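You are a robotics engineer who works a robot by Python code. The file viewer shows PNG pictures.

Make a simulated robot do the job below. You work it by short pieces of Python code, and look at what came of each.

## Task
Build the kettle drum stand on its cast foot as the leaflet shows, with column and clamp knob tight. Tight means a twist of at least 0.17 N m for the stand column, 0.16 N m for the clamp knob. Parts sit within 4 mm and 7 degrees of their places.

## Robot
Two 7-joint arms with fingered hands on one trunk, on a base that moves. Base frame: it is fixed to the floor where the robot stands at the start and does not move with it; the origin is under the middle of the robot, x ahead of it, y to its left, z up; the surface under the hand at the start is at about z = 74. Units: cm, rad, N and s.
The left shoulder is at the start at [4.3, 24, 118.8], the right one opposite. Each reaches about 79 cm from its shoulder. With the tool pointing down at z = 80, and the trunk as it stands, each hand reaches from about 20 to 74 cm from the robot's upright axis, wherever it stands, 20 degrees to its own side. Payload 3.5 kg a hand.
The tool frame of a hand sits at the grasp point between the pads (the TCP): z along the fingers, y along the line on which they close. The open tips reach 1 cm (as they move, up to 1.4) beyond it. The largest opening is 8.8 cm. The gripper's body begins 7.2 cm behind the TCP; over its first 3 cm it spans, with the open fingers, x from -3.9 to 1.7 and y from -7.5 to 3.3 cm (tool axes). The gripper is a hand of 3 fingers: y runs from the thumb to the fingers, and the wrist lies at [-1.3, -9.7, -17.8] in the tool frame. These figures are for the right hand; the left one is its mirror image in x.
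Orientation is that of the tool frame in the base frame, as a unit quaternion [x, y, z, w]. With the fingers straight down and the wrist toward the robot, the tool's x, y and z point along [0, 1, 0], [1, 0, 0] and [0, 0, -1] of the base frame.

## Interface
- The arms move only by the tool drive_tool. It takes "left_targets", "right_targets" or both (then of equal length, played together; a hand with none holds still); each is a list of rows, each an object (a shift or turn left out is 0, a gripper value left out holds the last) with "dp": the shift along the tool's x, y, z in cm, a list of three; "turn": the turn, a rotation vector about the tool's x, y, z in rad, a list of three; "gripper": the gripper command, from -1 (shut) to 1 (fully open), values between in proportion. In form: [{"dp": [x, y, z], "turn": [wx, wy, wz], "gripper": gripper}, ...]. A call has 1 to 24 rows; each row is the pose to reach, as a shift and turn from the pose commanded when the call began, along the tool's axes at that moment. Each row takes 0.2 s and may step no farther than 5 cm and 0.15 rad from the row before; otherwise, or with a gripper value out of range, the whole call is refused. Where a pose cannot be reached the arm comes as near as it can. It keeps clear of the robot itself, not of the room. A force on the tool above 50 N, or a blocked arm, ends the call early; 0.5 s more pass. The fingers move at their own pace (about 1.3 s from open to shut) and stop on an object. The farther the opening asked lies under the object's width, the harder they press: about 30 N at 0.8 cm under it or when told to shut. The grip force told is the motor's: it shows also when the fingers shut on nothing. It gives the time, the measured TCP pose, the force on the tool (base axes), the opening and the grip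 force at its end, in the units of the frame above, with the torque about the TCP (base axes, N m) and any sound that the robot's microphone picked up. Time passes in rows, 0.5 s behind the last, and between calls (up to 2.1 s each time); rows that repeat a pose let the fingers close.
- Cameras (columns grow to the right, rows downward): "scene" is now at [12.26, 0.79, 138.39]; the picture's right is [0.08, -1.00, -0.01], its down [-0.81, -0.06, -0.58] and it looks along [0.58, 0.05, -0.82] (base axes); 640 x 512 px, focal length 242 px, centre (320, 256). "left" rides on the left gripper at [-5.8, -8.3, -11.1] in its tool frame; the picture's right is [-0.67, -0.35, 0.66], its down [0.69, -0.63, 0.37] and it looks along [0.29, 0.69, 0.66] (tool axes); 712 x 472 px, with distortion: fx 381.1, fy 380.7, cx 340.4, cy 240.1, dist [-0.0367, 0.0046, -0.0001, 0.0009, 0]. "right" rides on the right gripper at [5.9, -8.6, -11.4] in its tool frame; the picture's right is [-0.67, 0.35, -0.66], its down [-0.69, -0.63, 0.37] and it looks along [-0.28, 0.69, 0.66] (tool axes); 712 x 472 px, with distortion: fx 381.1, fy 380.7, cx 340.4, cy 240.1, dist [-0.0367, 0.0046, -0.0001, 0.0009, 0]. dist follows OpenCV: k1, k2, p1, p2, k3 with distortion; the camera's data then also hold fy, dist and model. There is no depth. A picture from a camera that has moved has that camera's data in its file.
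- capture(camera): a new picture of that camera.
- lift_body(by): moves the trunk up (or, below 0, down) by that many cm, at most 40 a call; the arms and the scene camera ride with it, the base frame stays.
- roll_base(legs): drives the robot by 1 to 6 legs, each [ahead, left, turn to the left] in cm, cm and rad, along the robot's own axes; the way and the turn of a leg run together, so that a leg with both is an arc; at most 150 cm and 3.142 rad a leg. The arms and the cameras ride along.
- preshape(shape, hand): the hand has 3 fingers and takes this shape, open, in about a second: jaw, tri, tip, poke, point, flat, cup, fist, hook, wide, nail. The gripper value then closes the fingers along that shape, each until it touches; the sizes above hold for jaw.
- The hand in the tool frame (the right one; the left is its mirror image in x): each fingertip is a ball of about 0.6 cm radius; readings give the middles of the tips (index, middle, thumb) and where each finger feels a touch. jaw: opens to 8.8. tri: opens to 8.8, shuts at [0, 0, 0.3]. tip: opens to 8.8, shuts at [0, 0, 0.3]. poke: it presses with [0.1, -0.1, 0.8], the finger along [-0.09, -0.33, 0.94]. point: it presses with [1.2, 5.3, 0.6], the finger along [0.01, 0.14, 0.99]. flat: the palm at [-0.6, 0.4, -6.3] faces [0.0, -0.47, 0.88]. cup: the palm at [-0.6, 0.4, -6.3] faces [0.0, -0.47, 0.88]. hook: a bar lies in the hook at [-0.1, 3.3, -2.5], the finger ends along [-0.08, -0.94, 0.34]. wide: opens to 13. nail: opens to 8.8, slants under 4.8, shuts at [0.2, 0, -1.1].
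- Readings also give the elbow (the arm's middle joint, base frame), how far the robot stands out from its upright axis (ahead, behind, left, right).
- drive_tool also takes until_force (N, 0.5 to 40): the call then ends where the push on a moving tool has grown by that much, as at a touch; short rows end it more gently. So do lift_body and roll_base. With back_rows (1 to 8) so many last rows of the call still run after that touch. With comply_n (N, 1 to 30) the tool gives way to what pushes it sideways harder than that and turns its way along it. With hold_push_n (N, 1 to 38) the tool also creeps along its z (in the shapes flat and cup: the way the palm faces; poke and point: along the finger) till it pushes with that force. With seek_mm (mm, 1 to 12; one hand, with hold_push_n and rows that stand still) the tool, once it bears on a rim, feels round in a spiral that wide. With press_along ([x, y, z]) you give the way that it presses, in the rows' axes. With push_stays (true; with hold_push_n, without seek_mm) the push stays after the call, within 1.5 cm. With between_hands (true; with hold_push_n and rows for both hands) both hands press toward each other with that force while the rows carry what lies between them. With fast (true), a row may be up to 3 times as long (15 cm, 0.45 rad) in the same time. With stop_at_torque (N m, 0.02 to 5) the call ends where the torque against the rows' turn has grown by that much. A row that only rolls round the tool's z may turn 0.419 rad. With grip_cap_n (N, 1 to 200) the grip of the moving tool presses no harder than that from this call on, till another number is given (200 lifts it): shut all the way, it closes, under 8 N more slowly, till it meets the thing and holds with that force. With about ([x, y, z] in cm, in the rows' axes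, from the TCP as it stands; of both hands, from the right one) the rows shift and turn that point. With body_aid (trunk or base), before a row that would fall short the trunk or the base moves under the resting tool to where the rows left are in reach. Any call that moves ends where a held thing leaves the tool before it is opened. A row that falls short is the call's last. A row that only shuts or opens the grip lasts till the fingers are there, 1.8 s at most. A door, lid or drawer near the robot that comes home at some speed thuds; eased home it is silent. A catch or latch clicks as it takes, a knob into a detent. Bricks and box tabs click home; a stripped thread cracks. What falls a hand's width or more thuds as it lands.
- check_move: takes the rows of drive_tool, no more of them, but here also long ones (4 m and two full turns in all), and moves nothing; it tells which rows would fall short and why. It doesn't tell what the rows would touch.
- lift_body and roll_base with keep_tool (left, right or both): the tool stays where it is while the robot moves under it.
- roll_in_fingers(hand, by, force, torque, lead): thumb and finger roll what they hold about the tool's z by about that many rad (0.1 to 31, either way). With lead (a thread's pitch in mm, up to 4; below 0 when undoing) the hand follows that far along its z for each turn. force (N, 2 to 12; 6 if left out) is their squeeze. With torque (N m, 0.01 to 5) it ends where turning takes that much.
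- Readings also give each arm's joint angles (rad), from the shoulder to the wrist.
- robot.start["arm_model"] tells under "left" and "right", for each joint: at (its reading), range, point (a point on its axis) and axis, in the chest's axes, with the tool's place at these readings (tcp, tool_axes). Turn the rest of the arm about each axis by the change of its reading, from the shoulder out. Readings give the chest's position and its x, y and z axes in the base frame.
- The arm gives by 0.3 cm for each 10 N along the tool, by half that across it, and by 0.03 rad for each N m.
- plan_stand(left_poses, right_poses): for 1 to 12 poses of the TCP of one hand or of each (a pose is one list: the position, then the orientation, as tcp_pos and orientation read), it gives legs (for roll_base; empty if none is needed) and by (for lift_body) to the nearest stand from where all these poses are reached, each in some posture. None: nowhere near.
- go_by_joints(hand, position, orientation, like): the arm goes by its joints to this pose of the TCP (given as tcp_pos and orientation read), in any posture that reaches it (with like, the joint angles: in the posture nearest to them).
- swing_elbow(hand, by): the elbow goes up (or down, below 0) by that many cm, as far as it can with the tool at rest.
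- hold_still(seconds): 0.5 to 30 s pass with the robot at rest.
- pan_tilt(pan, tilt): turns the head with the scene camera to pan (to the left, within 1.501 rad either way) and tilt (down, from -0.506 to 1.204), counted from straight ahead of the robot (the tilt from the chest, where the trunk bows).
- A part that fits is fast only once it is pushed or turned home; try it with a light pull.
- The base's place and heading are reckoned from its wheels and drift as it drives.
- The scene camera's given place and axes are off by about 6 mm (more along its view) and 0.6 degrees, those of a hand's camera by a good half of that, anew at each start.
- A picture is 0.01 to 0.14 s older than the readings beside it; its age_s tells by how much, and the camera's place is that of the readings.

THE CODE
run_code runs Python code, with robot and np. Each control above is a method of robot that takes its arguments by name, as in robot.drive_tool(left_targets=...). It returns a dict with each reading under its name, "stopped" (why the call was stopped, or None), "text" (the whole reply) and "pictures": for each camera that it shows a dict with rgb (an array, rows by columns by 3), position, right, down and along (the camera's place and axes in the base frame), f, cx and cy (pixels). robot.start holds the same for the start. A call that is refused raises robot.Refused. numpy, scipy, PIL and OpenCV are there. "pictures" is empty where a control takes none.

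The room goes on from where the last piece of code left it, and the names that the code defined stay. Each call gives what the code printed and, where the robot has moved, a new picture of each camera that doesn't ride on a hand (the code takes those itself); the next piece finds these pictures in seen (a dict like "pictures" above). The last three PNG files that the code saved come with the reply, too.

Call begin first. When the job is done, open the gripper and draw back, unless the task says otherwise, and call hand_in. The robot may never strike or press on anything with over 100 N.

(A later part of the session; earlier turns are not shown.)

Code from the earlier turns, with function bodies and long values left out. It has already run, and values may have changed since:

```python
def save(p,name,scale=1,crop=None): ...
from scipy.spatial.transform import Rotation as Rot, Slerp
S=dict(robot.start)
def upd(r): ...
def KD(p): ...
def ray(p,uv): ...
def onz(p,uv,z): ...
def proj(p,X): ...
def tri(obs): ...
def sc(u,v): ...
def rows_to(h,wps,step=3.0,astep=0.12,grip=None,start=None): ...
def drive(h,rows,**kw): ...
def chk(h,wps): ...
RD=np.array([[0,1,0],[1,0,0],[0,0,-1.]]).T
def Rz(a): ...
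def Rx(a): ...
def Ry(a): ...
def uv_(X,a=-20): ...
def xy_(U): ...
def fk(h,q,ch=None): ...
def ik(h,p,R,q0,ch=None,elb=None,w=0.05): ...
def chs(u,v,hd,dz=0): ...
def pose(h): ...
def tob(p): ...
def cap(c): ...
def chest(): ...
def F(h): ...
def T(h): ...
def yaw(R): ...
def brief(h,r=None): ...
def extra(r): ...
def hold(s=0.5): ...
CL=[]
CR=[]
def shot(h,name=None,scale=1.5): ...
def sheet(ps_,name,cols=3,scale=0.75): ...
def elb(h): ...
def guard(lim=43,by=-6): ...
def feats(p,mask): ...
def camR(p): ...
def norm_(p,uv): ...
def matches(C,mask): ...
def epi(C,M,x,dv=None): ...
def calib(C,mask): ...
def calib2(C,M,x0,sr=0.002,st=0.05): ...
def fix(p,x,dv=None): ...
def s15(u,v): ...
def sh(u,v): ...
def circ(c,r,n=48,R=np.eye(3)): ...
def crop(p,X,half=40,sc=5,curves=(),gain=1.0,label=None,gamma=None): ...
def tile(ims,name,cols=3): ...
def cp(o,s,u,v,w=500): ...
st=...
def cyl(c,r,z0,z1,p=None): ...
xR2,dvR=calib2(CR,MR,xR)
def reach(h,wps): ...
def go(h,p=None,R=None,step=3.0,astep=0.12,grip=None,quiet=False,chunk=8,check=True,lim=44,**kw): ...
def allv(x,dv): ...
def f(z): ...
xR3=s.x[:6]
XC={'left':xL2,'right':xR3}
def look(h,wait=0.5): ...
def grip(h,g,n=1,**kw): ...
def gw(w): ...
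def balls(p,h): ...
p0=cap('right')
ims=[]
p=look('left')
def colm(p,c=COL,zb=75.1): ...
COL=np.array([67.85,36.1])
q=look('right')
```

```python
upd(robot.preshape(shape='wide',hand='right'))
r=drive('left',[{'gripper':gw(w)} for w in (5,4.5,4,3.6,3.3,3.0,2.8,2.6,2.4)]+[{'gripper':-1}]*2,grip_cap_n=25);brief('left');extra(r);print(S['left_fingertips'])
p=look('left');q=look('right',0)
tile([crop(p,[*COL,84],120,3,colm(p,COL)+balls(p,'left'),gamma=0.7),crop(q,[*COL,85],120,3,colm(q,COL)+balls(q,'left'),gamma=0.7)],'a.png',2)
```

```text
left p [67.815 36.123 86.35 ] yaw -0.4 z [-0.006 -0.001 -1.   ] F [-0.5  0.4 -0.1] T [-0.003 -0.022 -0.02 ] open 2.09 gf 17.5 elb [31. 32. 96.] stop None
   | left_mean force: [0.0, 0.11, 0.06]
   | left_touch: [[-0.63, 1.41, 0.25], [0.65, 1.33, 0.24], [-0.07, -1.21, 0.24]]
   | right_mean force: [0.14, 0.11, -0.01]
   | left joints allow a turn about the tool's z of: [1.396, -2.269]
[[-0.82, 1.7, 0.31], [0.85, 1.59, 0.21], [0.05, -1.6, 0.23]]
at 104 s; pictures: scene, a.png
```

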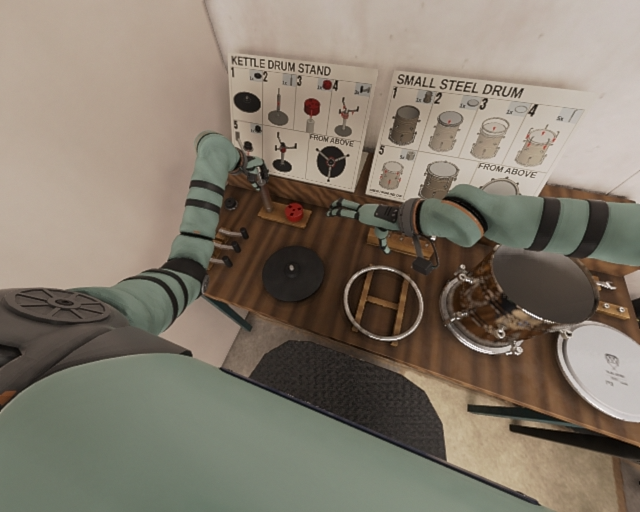

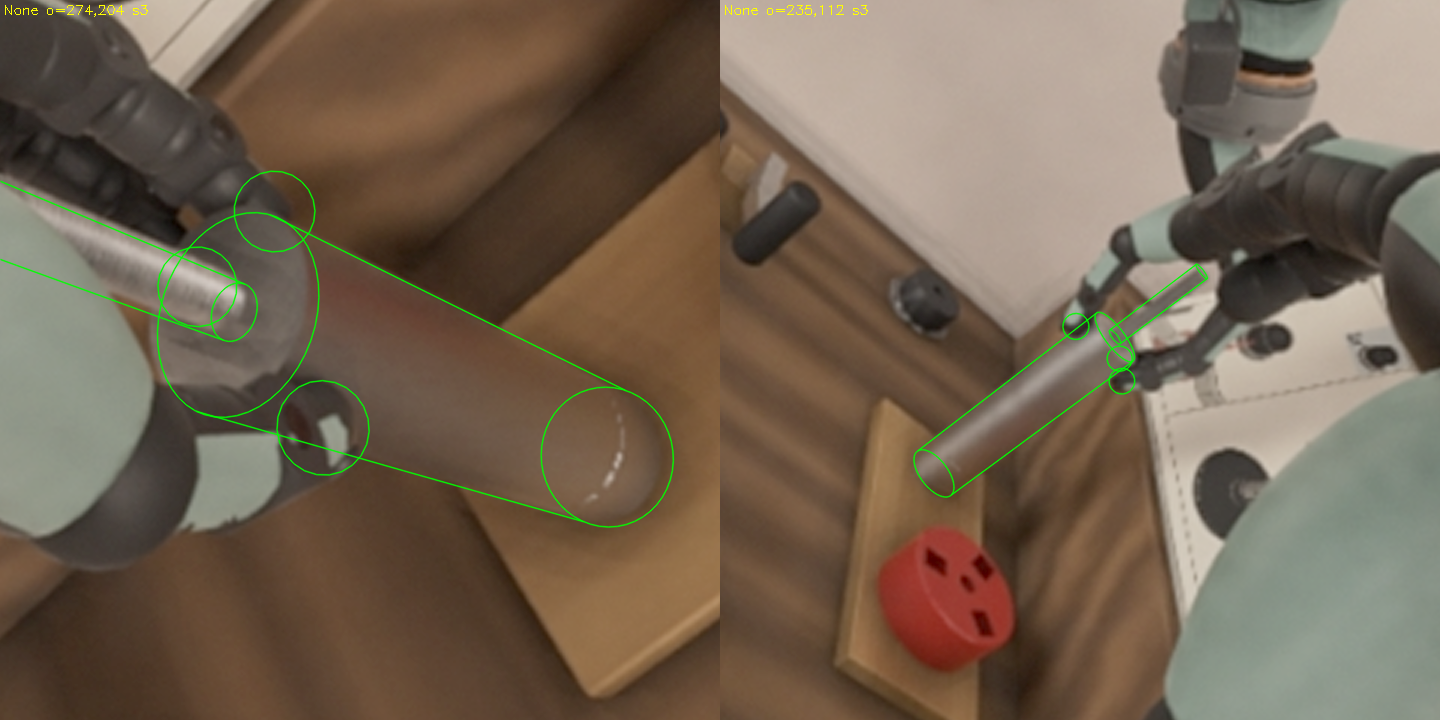

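```python
p0,R0=pose('left')
r=go('left',p0+[0,0,2],R0,step=0.5,until_force=12);extra(r)
r=go('left',p0+[0,0,7],R0,step=1.2);r=hold(1.0);extra(r);brief('left');print(S['left_fingertips'])
p=look('left');q=look('right',0);tp,tR=pose('left')
zb=tp[2]-11.25
tile([crop(p,tp-[0,0,3],120,3,colm(p,tp[:2],zb)+balls(p,'left'),gamma=0.7),crop(q,tp-[0,0,3],120,3,colm(q,tp[:2],zb)+balls(q,'left'),gamma=0.7)],'a.png',2)
```

```text
left p [67.856 36.127 88.27 ] yaw -0.4 z [-0.006 -0.001 -1.   ] F [ 0.1 -1.2 -1.1] T [-0.009 -0.035  0.05 ] open 2.06 gf 25.2 elb [32. 33. 96.] stop None
   err [ 0.032  0.001 -0.08 ] 0.0
   | left_touch: [[-0.63, 1.5, 0.28], [0.58, 1.39, 0.3], [-0.18, -1.18, 0.17]]
   | left joints allow a turn about the tool's z of: [1.396, -2.269]
left p [67.66 36.14 93.57] yaw -0.4 z [-0.006 -0.001 -1.   ] F [ 0.7  0.4 -2.5] T [ 0.007 -0.019  0.   ] open 2.0 gf 25.2 elb [33. 33. 98.] stop None
   err [-0.165  0.014  0.22 ] 0.0
   | left_mean force: [0.14, -0.04, -2.09]
   | left_touch: [[-0.54, 1.46, 0.33], [0.6, 1.45, 0.32], [-0.08, -1.29, 0.13]]
   | right_mean force: [0.17, 0.03, -0.08]
left p [67.656 36.15  93.52 ] yaw -0.4 z [-0.006 -0.001 -1.   ] F [ 0.1  0.1 -2.6] T [ 0.016 -0.015 -0.01 ] open 1.97 gf 24.7 elb [33. 33. 98.] stop None
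[[-0.66, 1.8, 0.33], [0.82, 1.64, 0.21], [-0.02, -1.53, 0.19]]
at 108 s; pictures: scene, a.png
```

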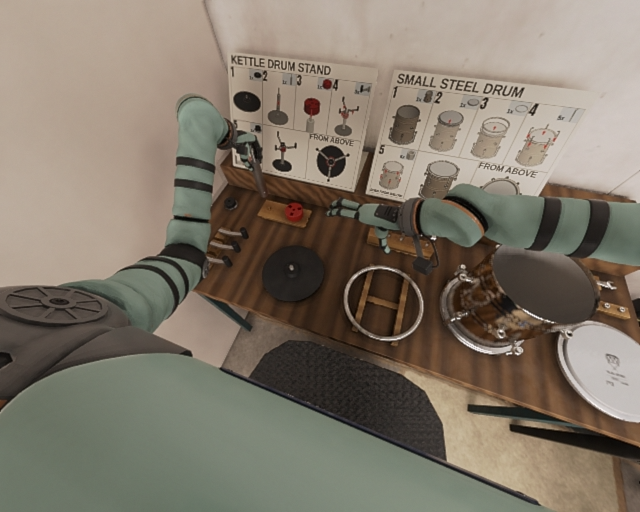

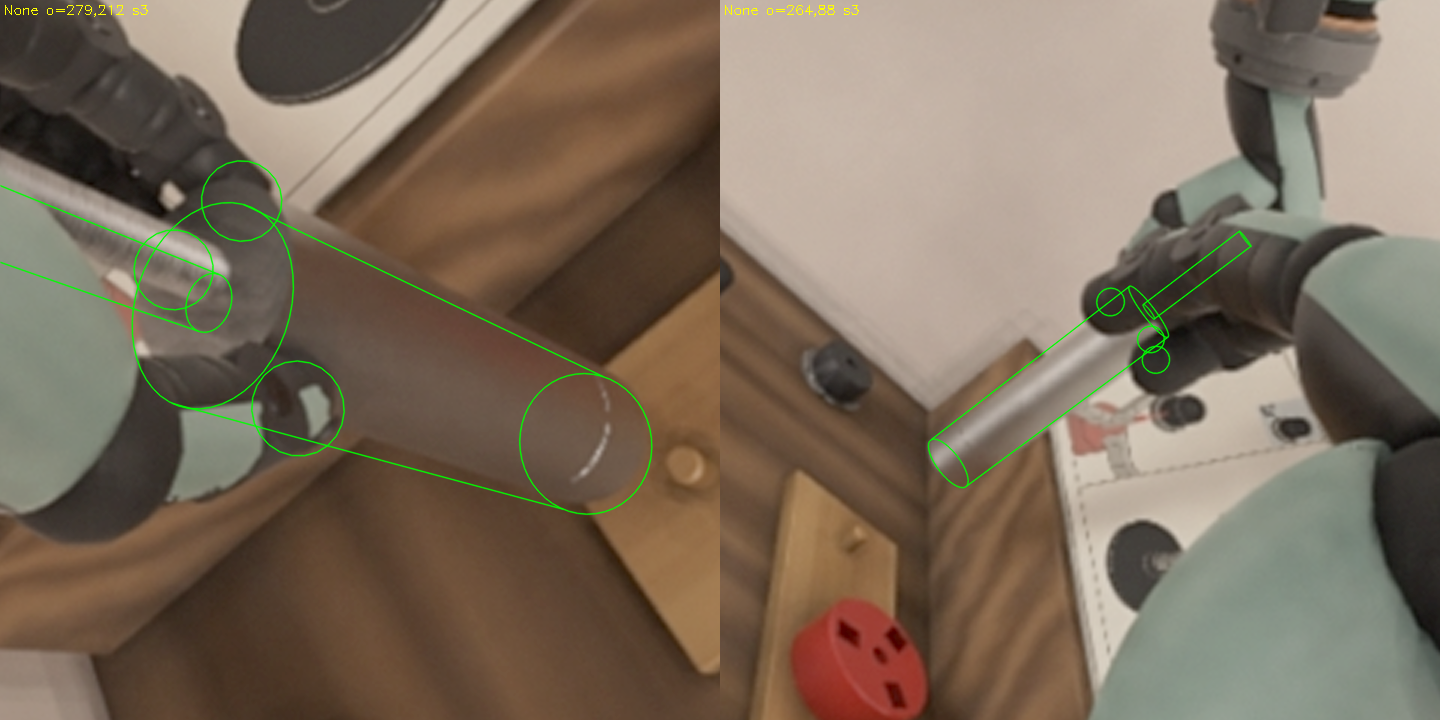

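```python
go('right',[53,0,92],Rz(84)@Ry(-22)@RD);print(S['right_joint angles'])
upd(robot.preshape(shape='jaw',hand='right'))
q0=look('right')
go('left',[55,26,95],Rz(15)@RD,step=2,quiet=True)
go('left',[st[0]-0.2,st[1]-0.1,92.2],Rz(30)@RD,step=1.5);print(S['left_fingertips'],S['left_joint angles'])
def colT(c,ax,p):
    # column with bottom centre c and axis ax
    ax=np.array(ax,float)/np.linalg.norm(ax);a=np.cross(ax,c-p['position']);a/=np.linalg.norm(a);Rm=np.stack([a,np.cross(ax,a),ax],1)
    cs=[]
    for r,h0,h1 in((1.4,0,12),(0.4,12,17.1)):
        cs+=[circ(c+ax*h0,r,48,Rm),circ(c+ax*h1,r,48,Rm)]+[np.array([c+ax*t+s*r*a for t in np.linspace(h0,h1,8)]) for s in(-1,1)]
    return cs
def stud(): return cyl(st,0.5,st[2]-1.2,st[2]-.1)
p=look('left');q=look('right',0);tp,tR=pose('left')
cb=tp+tR@[0,0.25,11.25];print(cb)
tile([crop(p,tp-[0,0,4],125,4,colT(cb,-tR[:,2],p)+stud(),gamma=0.7),crop(q,tp-[0,0,4],125,4,colT(cb,-tR[:,2],q)+stud(),gamma=0.7)],'a.png',2)
```

```text
right p [52.827 -0.119 92.14 ] yaw 84.1 z [ 0.046  0.37  -0.928] F [ 0.5 -0.4  0.2] T [ 0.004 -0.041  0.   ] open 12.97 gf 0.1 elb [ 46. -38. 123.] stop None
   err [-0.173 -0.119  0.14 ] 0.007
[1.651, 0.798, -1.943, 1.883, -1.918, -0.131, -2.847]
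left p [48.088 19.099 92.18 ] yaw 29.8 z [-0.005 -0.002 -1.   ] F [ 0.5 -0.6 -1.5] T [-0.038 -0.014  0.   ] open 1.96 gf 25.2 elb [21. 22. 89.] stop None
   err [-0.15  0.08 -0.02] 0.006
[[-0.69, 1.69, 0.25], [0.88, 1.58, 0.18], [0.08, -1.43, 0.2]] [0.171, 0.07, -0.208, 2.449, 0.712, -2.649, 1.637]
[48.244 19.174 80.939]
at 117 s; pictures: scene, a.png
```

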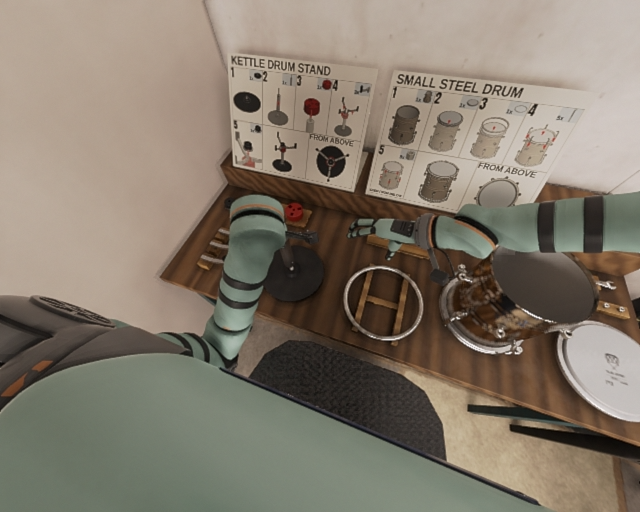

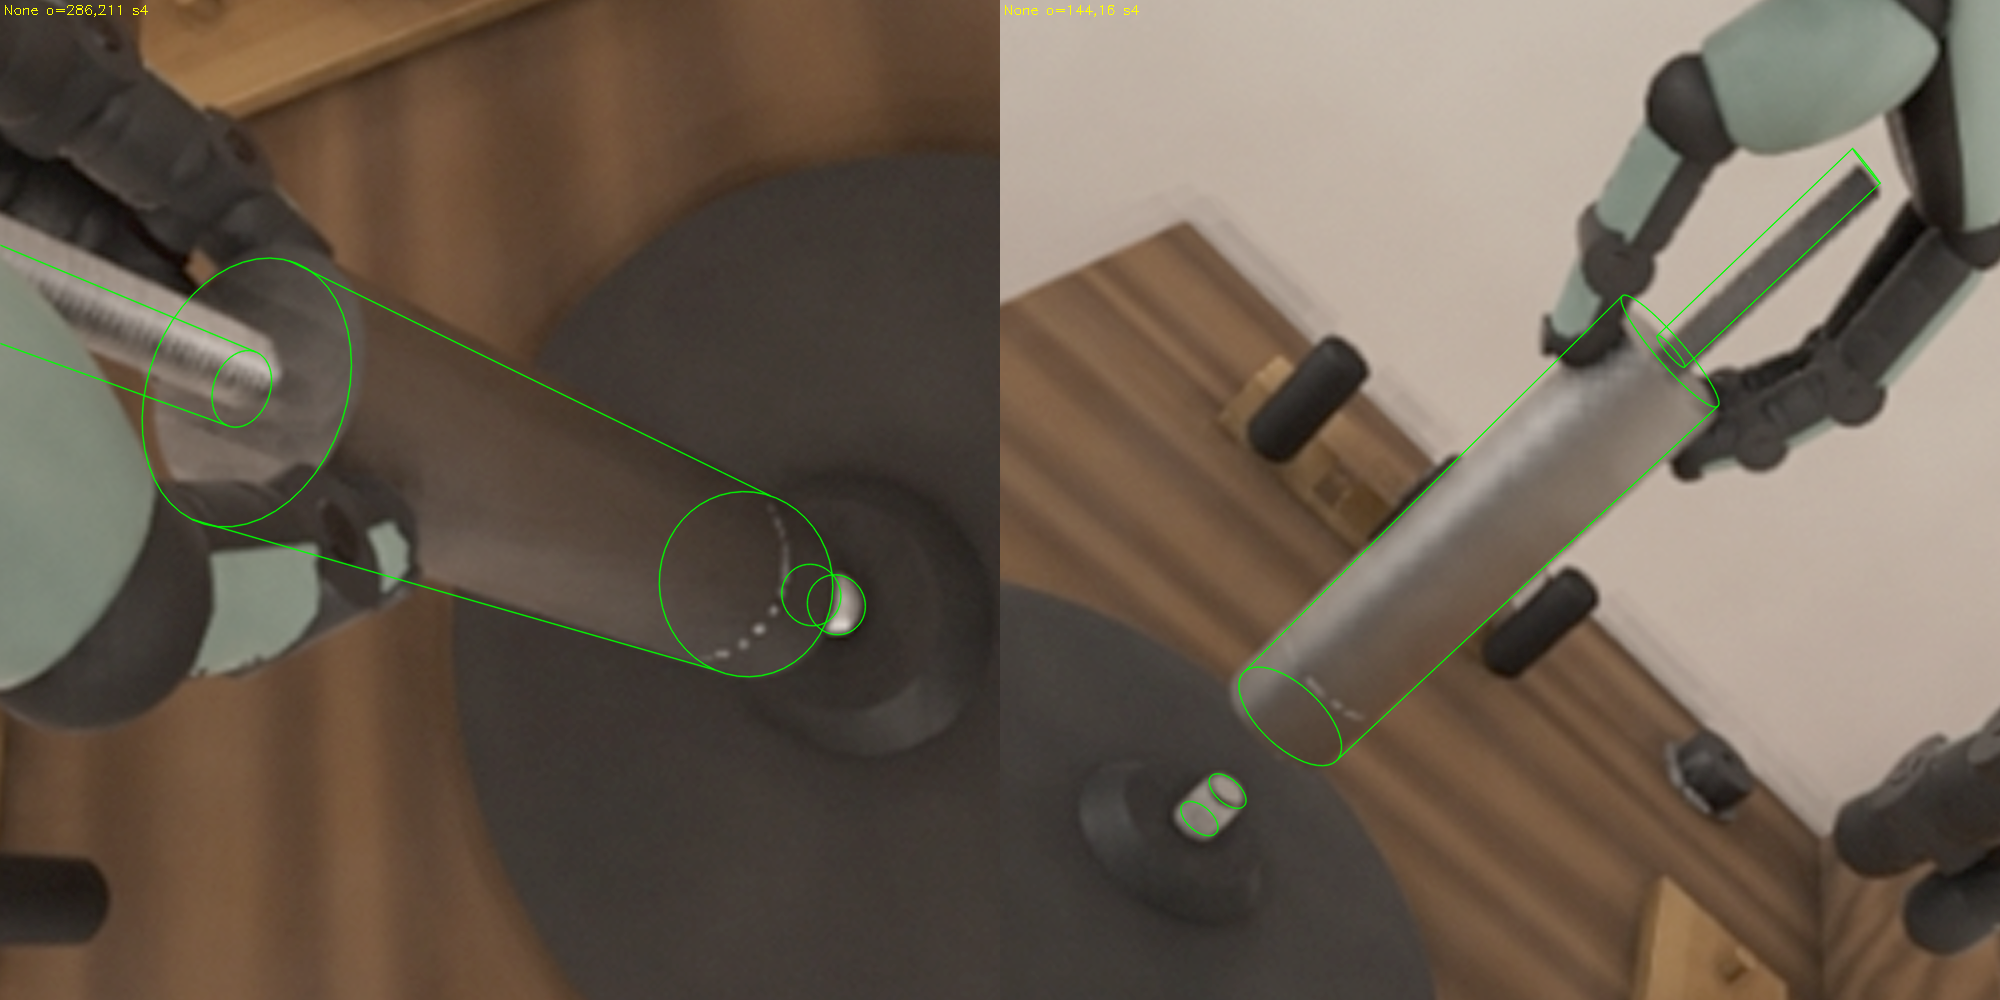

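```python
def fine(h,p,R,tol=0.06,n=4,**kw):
    for i in range(n):
        go(h,p,R,step=1.0,astep=0.06,quiet=True,check=False,chunk=22,lim=None,**kw)
        if S['stopped']: break
        hold(0.5);p1,R1=pose(h)
        if np.linalg.norm(p1-p)<tol: break
    print('fine',i,'err',p1-p if not S['stopped'] else None,np.degrees(Rot.from_matrix(pose(h)[1]@R.T).as_rotvec()).round(2))
def align(a,b):
    a=np.array(a,float)/np.linalg.norm(a);b=np.array(b,float)/np.linalg.norm(b);v=np.cross(a,b);s=np.linalg.norm(v)
    return Rot.from_rotvec(v/s*np.arctan2(s,a@b)).as_matrix() if s>1e-9 else np.eye(3)
axT=tR.T@np.array([0.017,-0.012,1.]);cbT=tR.T@(cb-tp)
Rn=align(tR@axT,[0,0,1])@tR
fine('left',np.array([st[0],st[1],79.1])-Rn@cbT,Rn);brief('left')
def viewcol():
    global p,q,tp,tR,cb
    p=look('left');q=look('right',0);tp,tR=pose('left');cb=tp+tR@cbT;print('cb',cb,'ax',tR@axT,S['left_fingertips'])
    tile([crop(p,tp-[0,0,4],125,4,colT(cb,tR@axT,p)+stud(),gamma=0.7),crop(q,tp-[0,0,4],125,4,colT(cb,tR@axT,q)+stud(),gamma=0.7)],'a.png',2)
viewcol()
```

```text
fine 3 err [-0.12   0.069  0.203] [0.13 0.45 0.  ]
left p [47.967 19.225 90.55 ] yaw 29.8 z [ 0.004 -0.012 -1.   ] F [-0.4 -0.  -2.1] T [-0.035  0.009 -0.03 ] open 1.96 gf 25.2 elb [19. 24. 89.] stop None
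cb [48.23  19.213 79.3  ] ax [ 0.008 -0.002  1.   ] [[-0.69, 1.69, 0.25], [0.76, 1.57, 0.18], [0.0, -1.54, 0.27]]
at 122 s; pictures: scene, a.png
```

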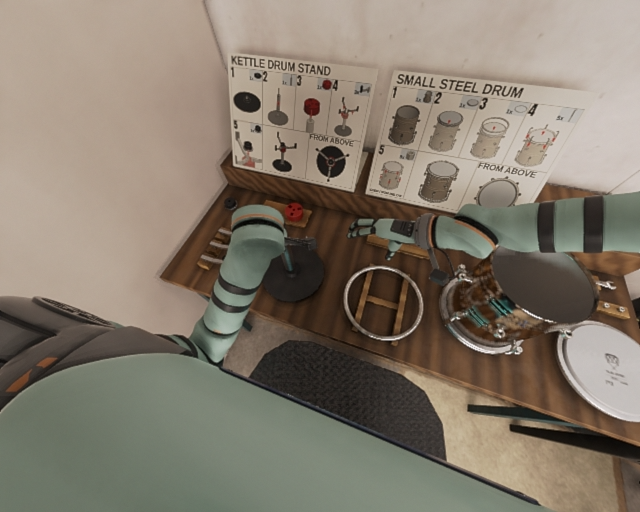

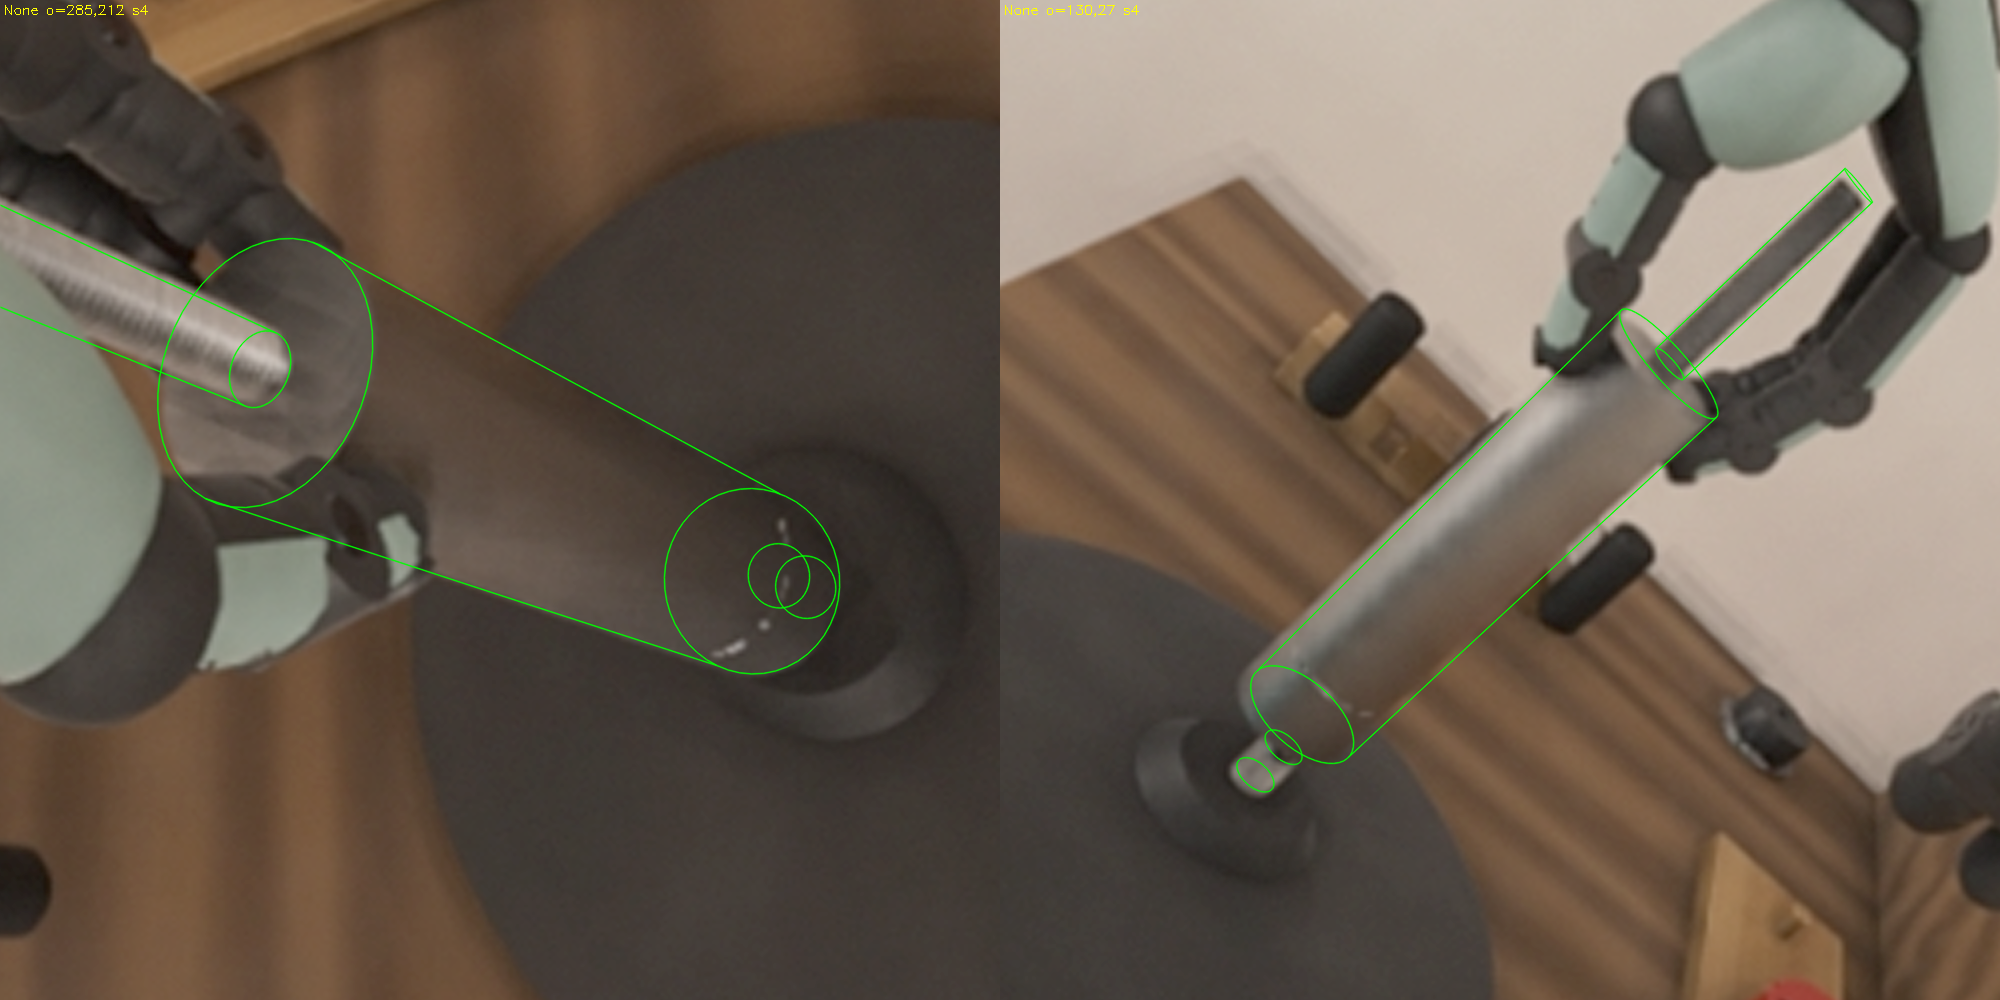

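```python
def nudge(h,d=(0,0,0),w=(0,0,0),n=1,rep=1,about=None,**kw):
    p0,R0=pose(h);d=R0.T@np.array(d,float);w=R0.T@np.array(w,float)
    rows=[{'dp':(d*(i+1)/n).tolist(),'turn':(w*(i+1)/n).tolist()} for i in range(n)];rows+=[rows[-1]]*(rep-1)
    if about is not None: kw['about']=list(map(float,about))
    return drive(h,rows,**kw)
for d in [(0,0,0),(0.1,0,0),(0.1,0,0),(0.1,-0.05,0),(0,0,0)]:
    nudge('left',d);a=pose('left')[0];hold(0.5);print(d,a,pose('left')[0],pose('left')[1][:,2],S['chest position'],pose('right')[0])
viewcol()
```

```text
(0, 0, 0) [47.967 19.225 90.55 ] [47.967 19.225 90.55 ] [ 0.004 -0.012 -1.   ] [9.83, -7.15, 119.18] [52.887 -0.225 92.1  ]
(0.1, 0, 0) [48.057 19.3   90.53 ] [48.054 19.31  90.53 ] [ 0.004 -0.012 -1.   ] [9.83, -7.15, 119.18] [52.887 -0.225 92.1  ]
(0.1, 0, 0) [48.195 19.244 90.48 ] [48.185 19.241 90.48 ] [ 0.004 -0.012 -1.   ] [9.83, -7.15, 119.18] [52.887 -0.225 92.1  ]
(0.1, -0.05, 0) [48.344 19.213 90.53 ] [48.335 19.21  90.53 ] [ 0.004 -0.012 -1.   ] [9.83, -7.15, 119.18] [52.887 -0.225 92.11 ]
(0, 0, 0) [48.344 19.213 90.53 ] [48.344 19.213 90.53 ] [ 0.004 -0.012 -1.   ] [9.84, -7.15, 119.18] [52.887 -0.225 92.1  ]
cb [48.607 19.201 79.28 ] ax [ 0.008 -0.002  1.   ] [[-0.57, 1.65, 0.28], [0.76, 1.57, 0.18], [0.0, -1.54, 0.27]]
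at 127 s; pictures: scene, a.png
```

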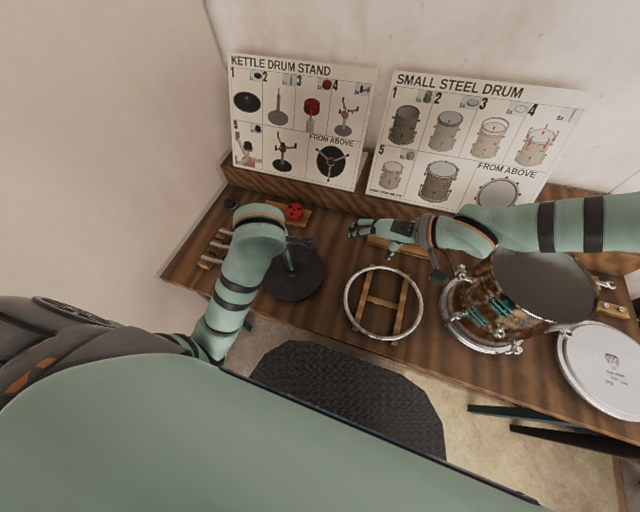

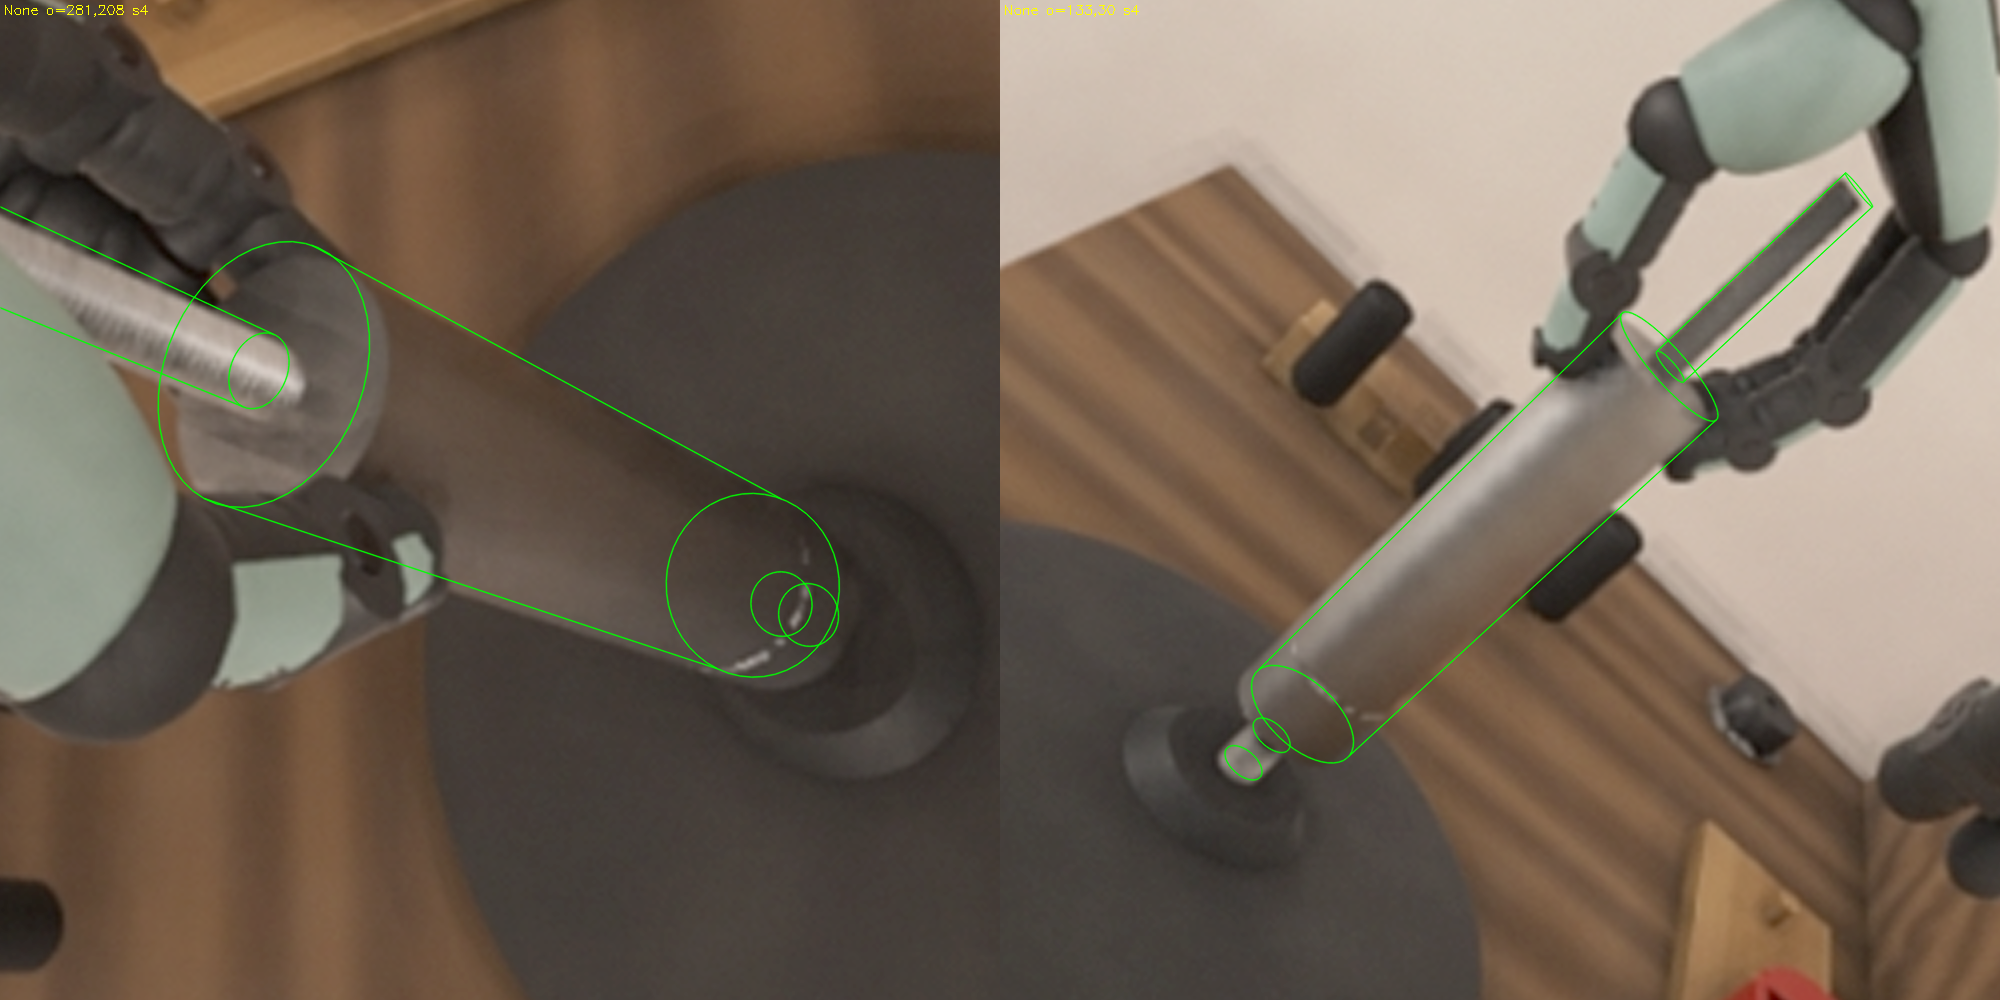

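```python
MNT={}
for h,C in(('left',CL),('right',CR)):
    ts=np.array([c['tool'][1].T@(c['position']-c['tool'][0]) for c in C]);Rs=Rot.from_matrix([c['tool'][1].T@camR(c) for c in C]);Rm=Rs.mean()
    print(h,ts.mean(0),ts.std(0),np.degrees((Rs*Rm.inv()).as_rotvec()).std(0));MNT[h]=(ts.mean(0),Rm.as_matrix())
def cpose(h,c=None):
    c=c or cap(h);t,Rm=MNT[h];R=Rot.from_matrix(camR(c)@Rm.T).as_matrix();return c['position']-R@t,R
print(cpose('left'),pose('left'))
for i in range(4):
    nudge('left',(0,0,0.1 if i%2 else -0.1));hold(0.5);print(pose('left')[0],cpose('left')[0],fk('left',S['left_joint angles'])[0],cpose('left')[1][:,2],pose('left')[1][:,2])
```

```text
left [ -5.833  -8.388 -11.174] [0.072 0.092 0.088] [0.099 0.077 0.087]
right [  5.865  -8.547 -11.364] [0.078 0.124 0.081] [0.074 0.086 0.076]
(array([48.289, 19.143, 90.473]), array([[-0.496,  0.868,  0.003],
       [ 0.868,  0.496, -0.012],
       [-0.012, -0.004, -1.   ]])) (array([48.344, 19.213, 90.53 ]), array([[-0.497,  0.868,  0.004],
       [ 0.868,  0.497, -0.012],
       [-0.013, -0.002, -1.   ]]))
[48.256 19.192 90.35 ] [48.214 19.257 90.377] [48.133 19.157 90.647] [ 0.003 -0.011 -1.   ] [ 0.004 -0.012 -1.   ]
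[48.278 19.189 90.43 ] [48.277 19.233 90.537] [48.105 19.137 90.752] [ 0.004 -0.011 -1.   ] [ 0.004 -0.012 -1.   ]
[48.401 19.234 90.46 ] [48.278 19.158 90.334] [48.095 19.202 90.651] [ 0.004 -0.011 -1.   ] [ 0.004 -0.012 -1.   ]
[48.419 19.124 90.44 ] [48.287 19.242 90.424] [48.113 19.121 90.703] [ 0.003 -0.012 -1.   ] [ 0.004 -0.012 -1.   ]
at 131 s; pictures: scene
```

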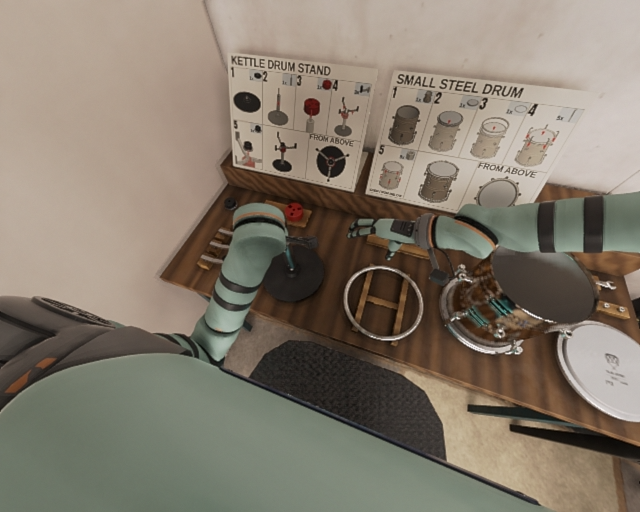

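```python
def est(h):
    a,Ra=pose(h);b,Rb=cpose(h);return 0.3*a+0.7*b,Rb
nudge('left',(0,-0.12,0),(0,-0.006,0),about=cbT)
r=nudge('left',(0,0,-2.0),n=14,until_force=3.5);brief('left');extra(r)
r=hold(0.7);extra(r);print(est('left')[0])
viewcol()
```

```text
left p [48.166 19.117 89.84 ] yaw 29.8 z [ 0.013 -0.016 -1.   ] F [-0.4  0.3 -1. ] T [-0.014  0.038  0.02 ] open 1.86 gf 25.1 elb [19. 25. 89.] stop stopped in row 7 (left hand): the force on the tool changed by as much as was asked; the commanded pose now lies on the row's line, as far along as the tool got
   | left_touch: [[-0.68, 1.31, 0.32], [0.24, 1.27, 0.4], [-0.19, -1.25, 0.21]]
   | left joints allow a turn about the tool's z of: [5.934, -0.524]
   | stopped in row 7 (left hand): the force on the tool changed by as much as was asked; the commanded pose now lies on the row's line, as far along as the tool got
   | left_mean force: [0.32, -0.06, -1.27]
   | left_touch: [[-0.71, 1.32, 0.31], [0.3, 1.25, 0.58], [-0.22, -1.29, 0.2]]
   | right_mean force: [-0.36, -0.06, 0.07]
[48.176 19.159 89.807]
cb [48.535 19.066 78.593] ax [-0.002  0.001  1.   ] [[-0.76, 1.62, 0.29], [0.55, 1.56, 0.28], [-0.11, -1.6, 0.18]]
at 134 s; pictures: scene, a.png
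```

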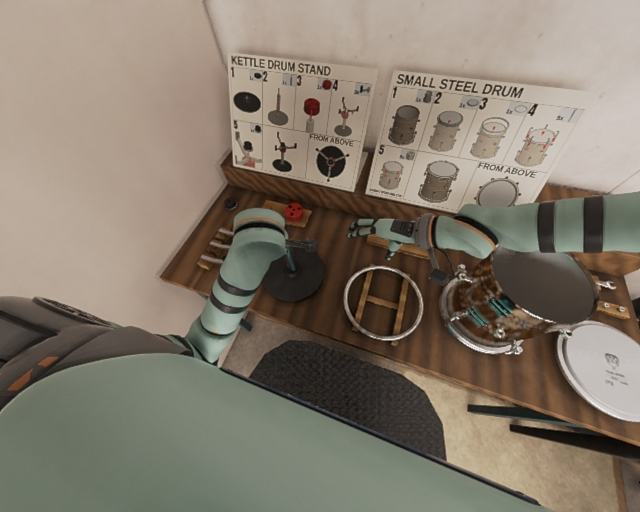

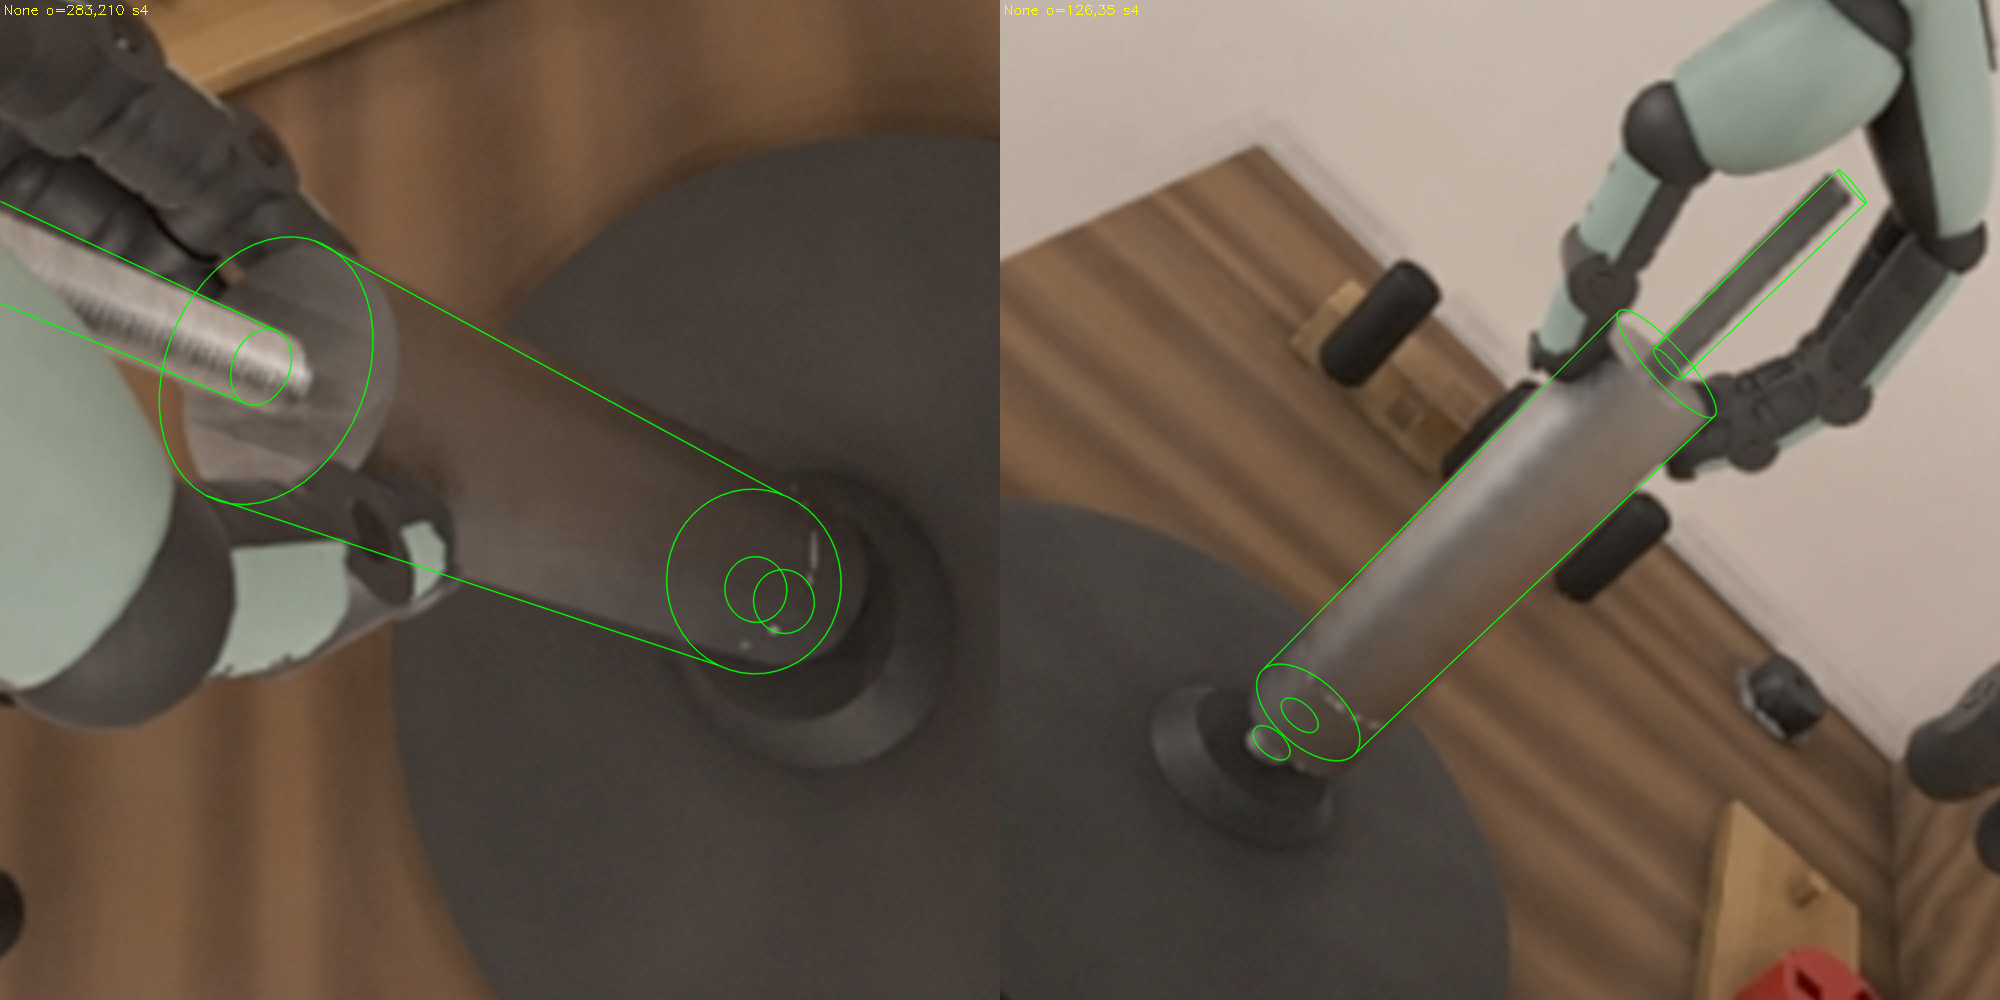

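```python
def enh(im,lo=1,hi=97):
    a,b=np.percentile(im,[lo,hi]);return np.clip((im.astype(float)-a)/(b-a)*255,0,255).astype(np.uint8)
def avgshot(h,n=4):
    ps_=[fix(cap(h),XC[h]) for i in range(n)];p=dict(ps_[0]);p['rgb']=np.mean([x['rgb'] for x in ps_],0).round().astype(np.uint8);return p
def crop2(p,X,half=40,sc=10,curves=(),label=None,lo=1,hi=97):
    uv=proj(p,X)[0];x0,y0=int(round(uv[0]))-half,int(round(uv[1]))-half
    reg=p['rgb'][max(y0,0):y0+2*half,max(x0,0):x0+2*half];a,b=np.percentile(reg,[lo,hi])
    q=dict(p);q['rgb']=np.clip((p['rgb'].astype(float)-a)/(b-a)*255,0,255).astype(np.uint8)
    return crop(q,X,half,sc,curves,label=label,gamma=0.8)
p=avgshot('left');q=avgshot('right')
mod=[circ(st,1.4),circ(st-[0,0,1.2],1.8),circ(st-[0,0,2.3],2.4)]
tile([crop2(p,st,50,8,mod),crop2(q,st,40,10,mod+stud()),crop2(p,st,50,8),crop2(q,st,40,10)],'a.png',2)
```

```text
at 134 s; pictures: a.png
```

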